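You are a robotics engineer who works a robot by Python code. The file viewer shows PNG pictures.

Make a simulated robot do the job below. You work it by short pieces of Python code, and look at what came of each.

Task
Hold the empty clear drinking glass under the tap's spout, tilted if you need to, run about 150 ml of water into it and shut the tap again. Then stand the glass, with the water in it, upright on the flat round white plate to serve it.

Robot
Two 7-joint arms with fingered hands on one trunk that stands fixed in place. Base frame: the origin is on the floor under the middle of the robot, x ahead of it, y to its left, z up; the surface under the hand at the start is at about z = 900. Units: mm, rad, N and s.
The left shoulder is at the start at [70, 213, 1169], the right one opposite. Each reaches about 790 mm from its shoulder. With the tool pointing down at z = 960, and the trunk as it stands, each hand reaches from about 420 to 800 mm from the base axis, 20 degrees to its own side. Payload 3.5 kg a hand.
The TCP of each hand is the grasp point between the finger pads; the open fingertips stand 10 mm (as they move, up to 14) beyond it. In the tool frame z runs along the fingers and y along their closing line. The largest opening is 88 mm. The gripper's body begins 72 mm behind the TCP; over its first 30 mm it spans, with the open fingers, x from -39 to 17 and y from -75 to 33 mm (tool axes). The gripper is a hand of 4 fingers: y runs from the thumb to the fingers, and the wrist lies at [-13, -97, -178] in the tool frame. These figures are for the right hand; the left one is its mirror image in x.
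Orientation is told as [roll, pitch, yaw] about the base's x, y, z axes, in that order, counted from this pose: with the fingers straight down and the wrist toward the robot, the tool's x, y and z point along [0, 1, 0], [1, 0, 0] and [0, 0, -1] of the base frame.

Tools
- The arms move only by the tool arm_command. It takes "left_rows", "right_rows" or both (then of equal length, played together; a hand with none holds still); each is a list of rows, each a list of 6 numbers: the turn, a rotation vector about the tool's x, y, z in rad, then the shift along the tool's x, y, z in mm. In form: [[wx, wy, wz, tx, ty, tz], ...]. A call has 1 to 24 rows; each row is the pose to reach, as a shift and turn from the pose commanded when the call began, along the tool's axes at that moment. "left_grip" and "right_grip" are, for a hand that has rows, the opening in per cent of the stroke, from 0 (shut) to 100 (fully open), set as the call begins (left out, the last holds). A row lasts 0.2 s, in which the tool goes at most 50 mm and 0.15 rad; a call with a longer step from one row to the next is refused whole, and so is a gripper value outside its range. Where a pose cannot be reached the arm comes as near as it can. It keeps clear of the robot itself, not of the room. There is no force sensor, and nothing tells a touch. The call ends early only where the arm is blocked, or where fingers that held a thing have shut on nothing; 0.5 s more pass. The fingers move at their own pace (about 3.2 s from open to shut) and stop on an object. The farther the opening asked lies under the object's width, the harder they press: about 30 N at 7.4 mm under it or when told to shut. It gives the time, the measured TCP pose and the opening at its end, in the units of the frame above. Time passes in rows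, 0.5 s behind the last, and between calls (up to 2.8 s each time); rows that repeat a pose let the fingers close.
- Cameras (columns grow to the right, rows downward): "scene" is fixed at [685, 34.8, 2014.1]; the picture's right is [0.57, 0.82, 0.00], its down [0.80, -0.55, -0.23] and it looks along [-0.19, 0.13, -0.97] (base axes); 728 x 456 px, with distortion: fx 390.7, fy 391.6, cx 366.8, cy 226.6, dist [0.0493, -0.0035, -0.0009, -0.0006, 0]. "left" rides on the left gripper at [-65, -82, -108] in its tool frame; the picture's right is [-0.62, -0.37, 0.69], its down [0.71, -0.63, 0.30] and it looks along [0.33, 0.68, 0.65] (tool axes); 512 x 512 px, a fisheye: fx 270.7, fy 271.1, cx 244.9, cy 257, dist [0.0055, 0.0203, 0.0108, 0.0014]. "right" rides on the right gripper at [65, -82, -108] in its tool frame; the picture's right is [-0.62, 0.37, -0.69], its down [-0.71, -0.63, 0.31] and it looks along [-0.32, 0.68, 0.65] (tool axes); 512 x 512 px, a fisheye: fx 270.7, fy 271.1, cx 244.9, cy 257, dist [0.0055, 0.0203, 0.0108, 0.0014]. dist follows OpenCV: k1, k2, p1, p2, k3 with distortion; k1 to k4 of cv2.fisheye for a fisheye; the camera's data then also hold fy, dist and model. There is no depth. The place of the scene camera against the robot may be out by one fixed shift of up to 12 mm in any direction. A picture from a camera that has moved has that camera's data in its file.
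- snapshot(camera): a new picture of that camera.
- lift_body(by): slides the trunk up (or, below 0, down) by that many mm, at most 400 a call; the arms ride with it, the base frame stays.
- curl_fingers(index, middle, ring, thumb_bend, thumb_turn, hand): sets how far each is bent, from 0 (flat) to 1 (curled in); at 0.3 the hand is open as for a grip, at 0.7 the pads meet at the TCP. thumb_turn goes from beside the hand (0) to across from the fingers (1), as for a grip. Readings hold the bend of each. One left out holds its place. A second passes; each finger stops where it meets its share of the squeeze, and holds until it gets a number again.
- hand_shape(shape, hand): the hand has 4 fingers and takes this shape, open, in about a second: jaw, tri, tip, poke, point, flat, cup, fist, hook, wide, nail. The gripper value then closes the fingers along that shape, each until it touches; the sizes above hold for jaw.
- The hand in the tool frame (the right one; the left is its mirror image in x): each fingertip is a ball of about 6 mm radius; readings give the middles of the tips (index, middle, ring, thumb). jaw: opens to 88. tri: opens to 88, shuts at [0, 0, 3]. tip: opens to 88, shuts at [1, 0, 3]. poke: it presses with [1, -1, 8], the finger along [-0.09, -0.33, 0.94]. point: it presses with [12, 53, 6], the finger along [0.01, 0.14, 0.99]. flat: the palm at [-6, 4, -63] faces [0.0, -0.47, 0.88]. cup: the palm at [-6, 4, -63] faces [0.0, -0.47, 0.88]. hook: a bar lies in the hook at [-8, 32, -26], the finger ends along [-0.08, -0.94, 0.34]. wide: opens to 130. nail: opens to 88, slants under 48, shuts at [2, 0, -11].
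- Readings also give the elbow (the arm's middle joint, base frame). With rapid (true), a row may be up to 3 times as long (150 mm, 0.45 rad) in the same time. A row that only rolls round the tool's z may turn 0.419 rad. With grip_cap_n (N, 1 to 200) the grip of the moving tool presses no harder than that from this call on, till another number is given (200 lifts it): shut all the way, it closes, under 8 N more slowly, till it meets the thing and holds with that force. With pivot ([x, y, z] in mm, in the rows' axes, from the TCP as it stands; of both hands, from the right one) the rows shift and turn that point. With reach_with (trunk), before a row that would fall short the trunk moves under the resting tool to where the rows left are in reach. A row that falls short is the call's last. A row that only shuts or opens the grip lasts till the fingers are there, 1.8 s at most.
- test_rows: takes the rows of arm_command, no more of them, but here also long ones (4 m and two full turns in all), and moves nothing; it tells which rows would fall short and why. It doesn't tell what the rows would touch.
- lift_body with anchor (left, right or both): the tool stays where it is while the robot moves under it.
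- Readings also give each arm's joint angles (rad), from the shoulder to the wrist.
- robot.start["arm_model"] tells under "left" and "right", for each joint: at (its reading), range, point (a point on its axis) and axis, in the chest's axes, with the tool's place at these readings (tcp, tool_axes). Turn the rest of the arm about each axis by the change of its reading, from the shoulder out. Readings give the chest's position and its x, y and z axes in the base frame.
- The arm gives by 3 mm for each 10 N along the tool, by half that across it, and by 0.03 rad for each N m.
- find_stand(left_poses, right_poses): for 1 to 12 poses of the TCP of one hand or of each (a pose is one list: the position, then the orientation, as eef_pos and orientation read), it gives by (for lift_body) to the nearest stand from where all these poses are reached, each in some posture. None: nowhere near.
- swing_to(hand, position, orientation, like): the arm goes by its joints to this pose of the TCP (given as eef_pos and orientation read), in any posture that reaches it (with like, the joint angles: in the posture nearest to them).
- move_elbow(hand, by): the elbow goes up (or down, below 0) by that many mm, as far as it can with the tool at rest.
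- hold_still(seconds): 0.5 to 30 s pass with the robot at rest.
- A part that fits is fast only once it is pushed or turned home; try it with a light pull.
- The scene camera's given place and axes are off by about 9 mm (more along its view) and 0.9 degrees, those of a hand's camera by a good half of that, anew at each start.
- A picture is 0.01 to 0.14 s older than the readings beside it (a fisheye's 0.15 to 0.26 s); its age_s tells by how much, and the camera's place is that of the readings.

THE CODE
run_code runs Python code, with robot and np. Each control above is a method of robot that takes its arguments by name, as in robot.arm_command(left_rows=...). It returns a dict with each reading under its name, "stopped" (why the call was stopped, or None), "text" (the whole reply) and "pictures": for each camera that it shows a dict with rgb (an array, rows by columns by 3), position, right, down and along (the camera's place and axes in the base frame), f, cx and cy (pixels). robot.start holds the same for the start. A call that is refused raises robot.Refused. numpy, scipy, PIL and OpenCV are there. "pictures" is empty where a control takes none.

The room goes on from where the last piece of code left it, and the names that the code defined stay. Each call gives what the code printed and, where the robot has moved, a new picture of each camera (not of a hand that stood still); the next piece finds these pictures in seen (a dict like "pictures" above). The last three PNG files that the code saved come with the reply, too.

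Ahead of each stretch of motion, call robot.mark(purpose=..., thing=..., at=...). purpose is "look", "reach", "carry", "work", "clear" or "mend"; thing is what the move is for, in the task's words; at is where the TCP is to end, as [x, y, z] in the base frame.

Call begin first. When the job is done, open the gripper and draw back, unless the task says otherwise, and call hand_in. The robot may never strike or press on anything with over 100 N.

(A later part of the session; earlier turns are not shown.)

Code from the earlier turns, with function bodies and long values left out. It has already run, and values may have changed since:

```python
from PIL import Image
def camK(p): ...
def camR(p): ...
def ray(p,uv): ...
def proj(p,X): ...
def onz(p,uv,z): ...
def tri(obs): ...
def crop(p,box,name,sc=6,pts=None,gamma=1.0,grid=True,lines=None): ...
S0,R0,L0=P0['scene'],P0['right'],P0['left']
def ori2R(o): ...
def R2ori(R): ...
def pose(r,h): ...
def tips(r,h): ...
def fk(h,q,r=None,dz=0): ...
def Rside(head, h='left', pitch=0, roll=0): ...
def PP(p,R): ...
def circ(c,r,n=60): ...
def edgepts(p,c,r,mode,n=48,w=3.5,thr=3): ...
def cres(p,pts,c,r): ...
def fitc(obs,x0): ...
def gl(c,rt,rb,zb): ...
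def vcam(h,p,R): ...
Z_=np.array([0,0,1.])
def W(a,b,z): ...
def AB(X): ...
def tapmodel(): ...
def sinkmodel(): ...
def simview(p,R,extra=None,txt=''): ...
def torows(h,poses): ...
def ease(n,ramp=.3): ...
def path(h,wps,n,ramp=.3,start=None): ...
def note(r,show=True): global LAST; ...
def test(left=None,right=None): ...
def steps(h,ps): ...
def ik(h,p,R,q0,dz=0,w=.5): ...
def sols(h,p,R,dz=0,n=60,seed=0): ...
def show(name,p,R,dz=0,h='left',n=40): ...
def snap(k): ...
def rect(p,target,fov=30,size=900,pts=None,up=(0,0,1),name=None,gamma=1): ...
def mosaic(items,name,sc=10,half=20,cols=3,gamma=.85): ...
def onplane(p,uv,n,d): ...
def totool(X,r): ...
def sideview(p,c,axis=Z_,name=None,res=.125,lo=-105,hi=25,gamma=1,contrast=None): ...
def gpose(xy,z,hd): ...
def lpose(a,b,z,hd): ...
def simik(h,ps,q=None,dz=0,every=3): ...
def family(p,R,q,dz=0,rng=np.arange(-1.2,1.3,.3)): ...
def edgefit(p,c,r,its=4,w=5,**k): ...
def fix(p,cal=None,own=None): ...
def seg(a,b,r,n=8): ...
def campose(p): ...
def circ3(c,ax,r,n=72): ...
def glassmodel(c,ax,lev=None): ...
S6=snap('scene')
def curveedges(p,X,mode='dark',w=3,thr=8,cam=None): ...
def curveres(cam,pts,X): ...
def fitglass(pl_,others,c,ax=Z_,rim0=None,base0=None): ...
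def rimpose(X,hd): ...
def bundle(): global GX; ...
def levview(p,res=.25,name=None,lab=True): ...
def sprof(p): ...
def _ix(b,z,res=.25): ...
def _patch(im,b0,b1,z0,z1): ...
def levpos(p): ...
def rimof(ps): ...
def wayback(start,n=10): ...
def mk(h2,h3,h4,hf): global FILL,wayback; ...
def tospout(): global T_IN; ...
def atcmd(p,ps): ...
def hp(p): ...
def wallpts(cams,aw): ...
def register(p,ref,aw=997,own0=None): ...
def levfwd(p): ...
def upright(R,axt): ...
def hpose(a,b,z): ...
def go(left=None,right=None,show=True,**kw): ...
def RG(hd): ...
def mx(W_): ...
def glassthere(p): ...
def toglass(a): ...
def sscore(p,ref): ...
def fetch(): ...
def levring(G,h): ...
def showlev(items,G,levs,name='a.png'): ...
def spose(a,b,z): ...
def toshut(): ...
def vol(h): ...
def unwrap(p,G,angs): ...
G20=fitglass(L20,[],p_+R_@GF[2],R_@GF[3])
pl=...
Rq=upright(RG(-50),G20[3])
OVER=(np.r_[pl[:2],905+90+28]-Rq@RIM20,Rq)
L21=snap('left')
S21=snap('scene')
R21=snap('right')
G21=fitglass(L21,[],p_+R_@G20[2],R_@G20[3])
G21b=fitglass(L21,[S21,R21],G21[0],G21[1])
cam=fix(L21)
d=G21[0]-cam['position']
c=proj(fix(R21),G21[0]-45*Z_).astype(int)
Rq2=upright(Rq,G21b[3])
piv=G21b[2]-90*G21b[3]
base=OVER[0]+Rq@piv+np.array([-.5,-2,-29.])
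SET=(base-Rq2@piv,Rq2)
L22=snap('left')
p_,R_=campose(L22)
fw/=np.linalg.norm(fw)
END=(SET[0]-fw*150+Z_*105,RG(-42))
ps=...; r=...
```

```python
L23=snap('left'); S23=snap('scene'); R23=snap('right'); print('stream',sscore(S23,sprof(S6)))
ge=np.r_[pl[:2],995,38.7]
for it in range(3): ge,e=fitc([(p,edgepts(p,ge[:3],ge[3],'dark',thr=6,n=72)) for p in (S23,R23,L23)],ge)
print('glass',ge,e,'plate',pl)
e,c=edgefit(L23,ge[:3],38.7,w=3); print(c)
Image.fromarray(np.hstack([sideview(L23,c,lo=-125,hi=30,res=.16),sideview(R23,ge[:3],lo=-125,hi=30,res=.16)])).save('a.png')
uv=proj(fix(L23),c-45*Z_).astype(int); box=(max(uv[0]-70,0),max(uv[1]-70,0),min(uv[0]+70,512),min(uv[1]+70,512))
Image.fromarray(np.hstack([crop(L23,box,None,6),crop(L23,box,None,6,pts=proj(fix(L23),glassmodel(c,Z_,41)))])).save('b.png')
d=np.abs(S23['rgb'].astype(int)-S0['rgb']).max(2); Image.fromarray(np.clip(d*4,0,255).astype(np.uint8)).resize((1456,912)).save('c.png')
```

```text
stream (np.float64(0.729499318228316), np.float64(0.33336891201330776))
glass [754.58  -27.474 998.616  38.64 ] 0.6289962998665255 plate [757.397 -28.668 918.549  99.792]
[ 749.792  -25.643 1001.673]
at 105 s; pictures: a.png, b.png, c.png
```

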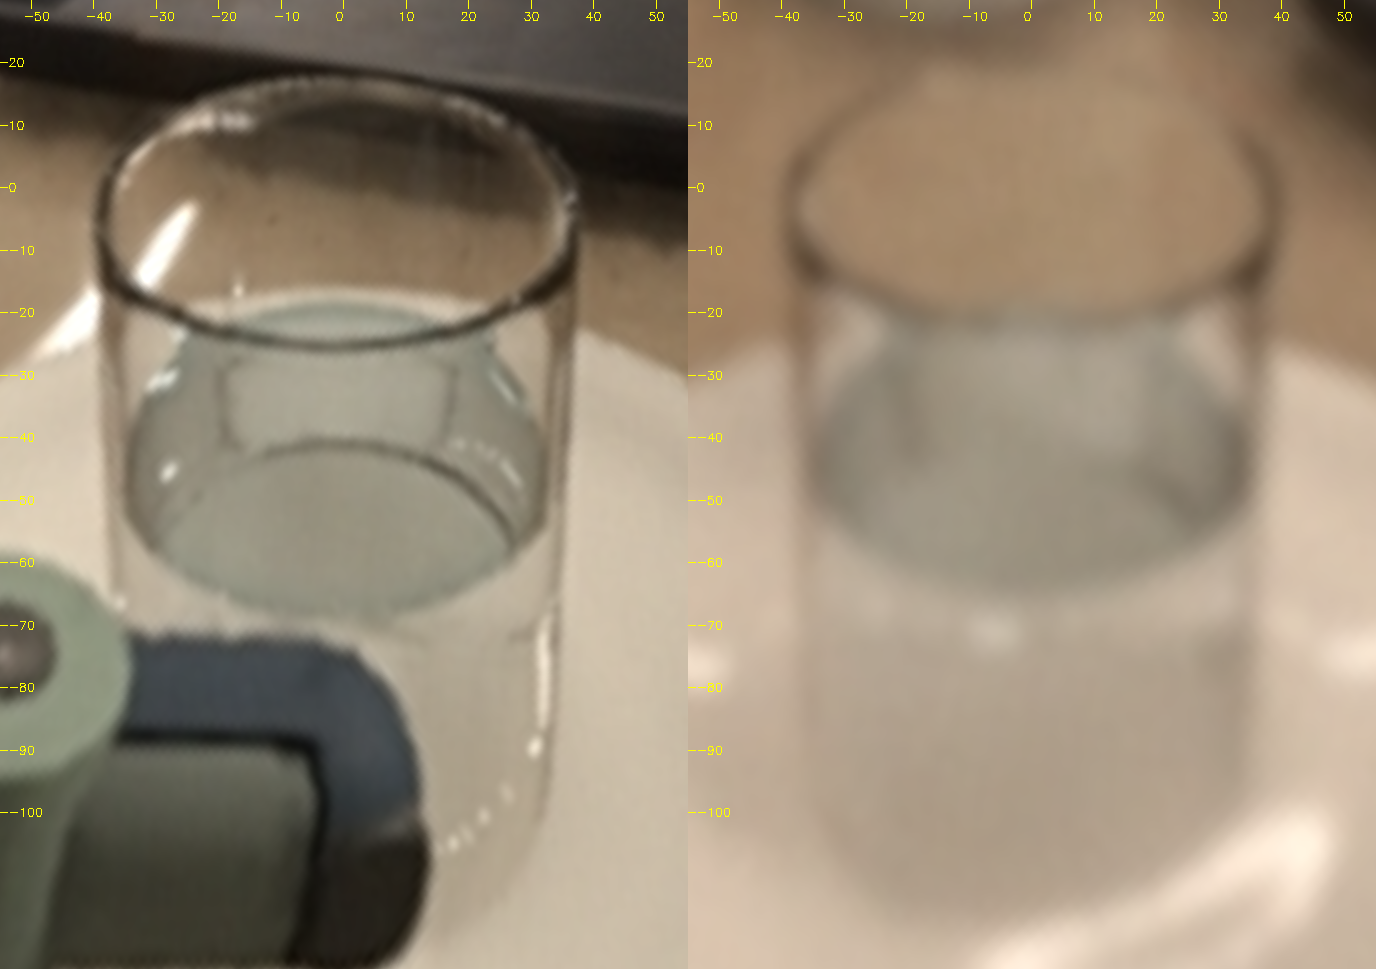

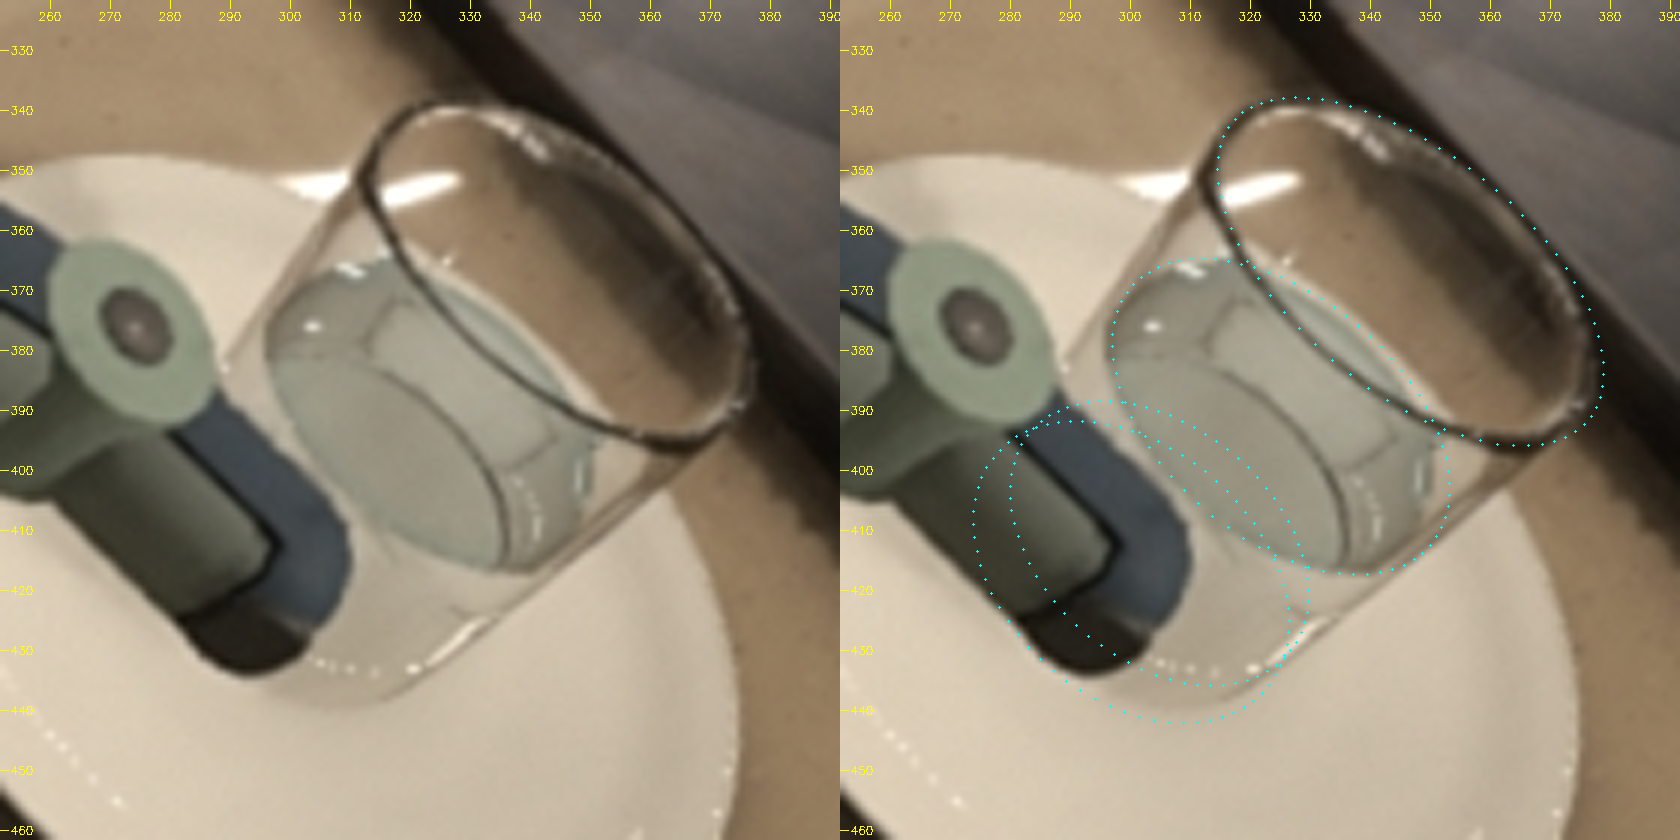

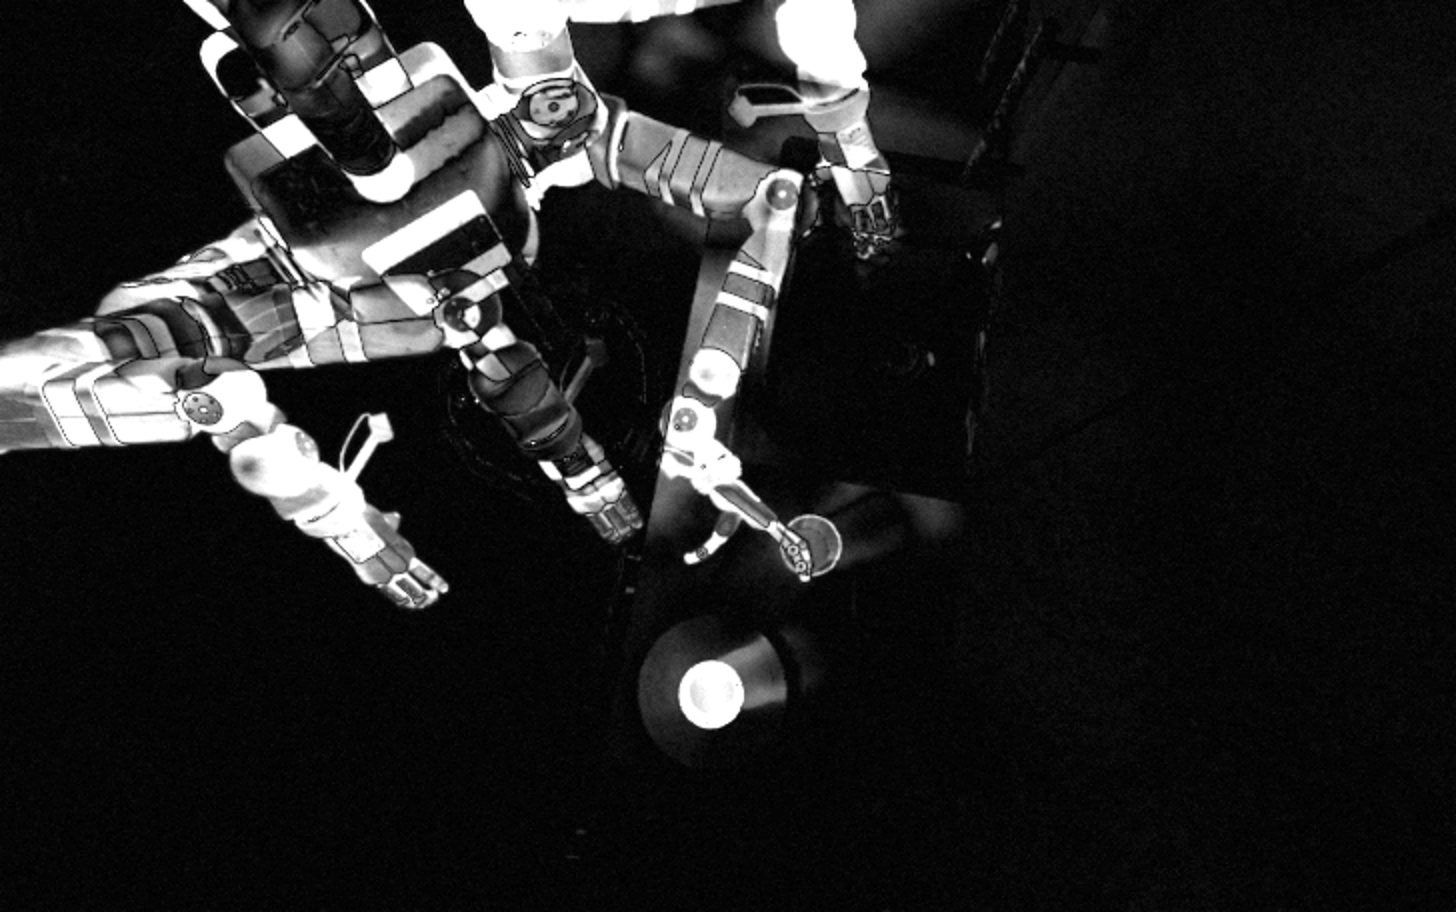

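Request:
hand_in()

```text
Handed in.
```

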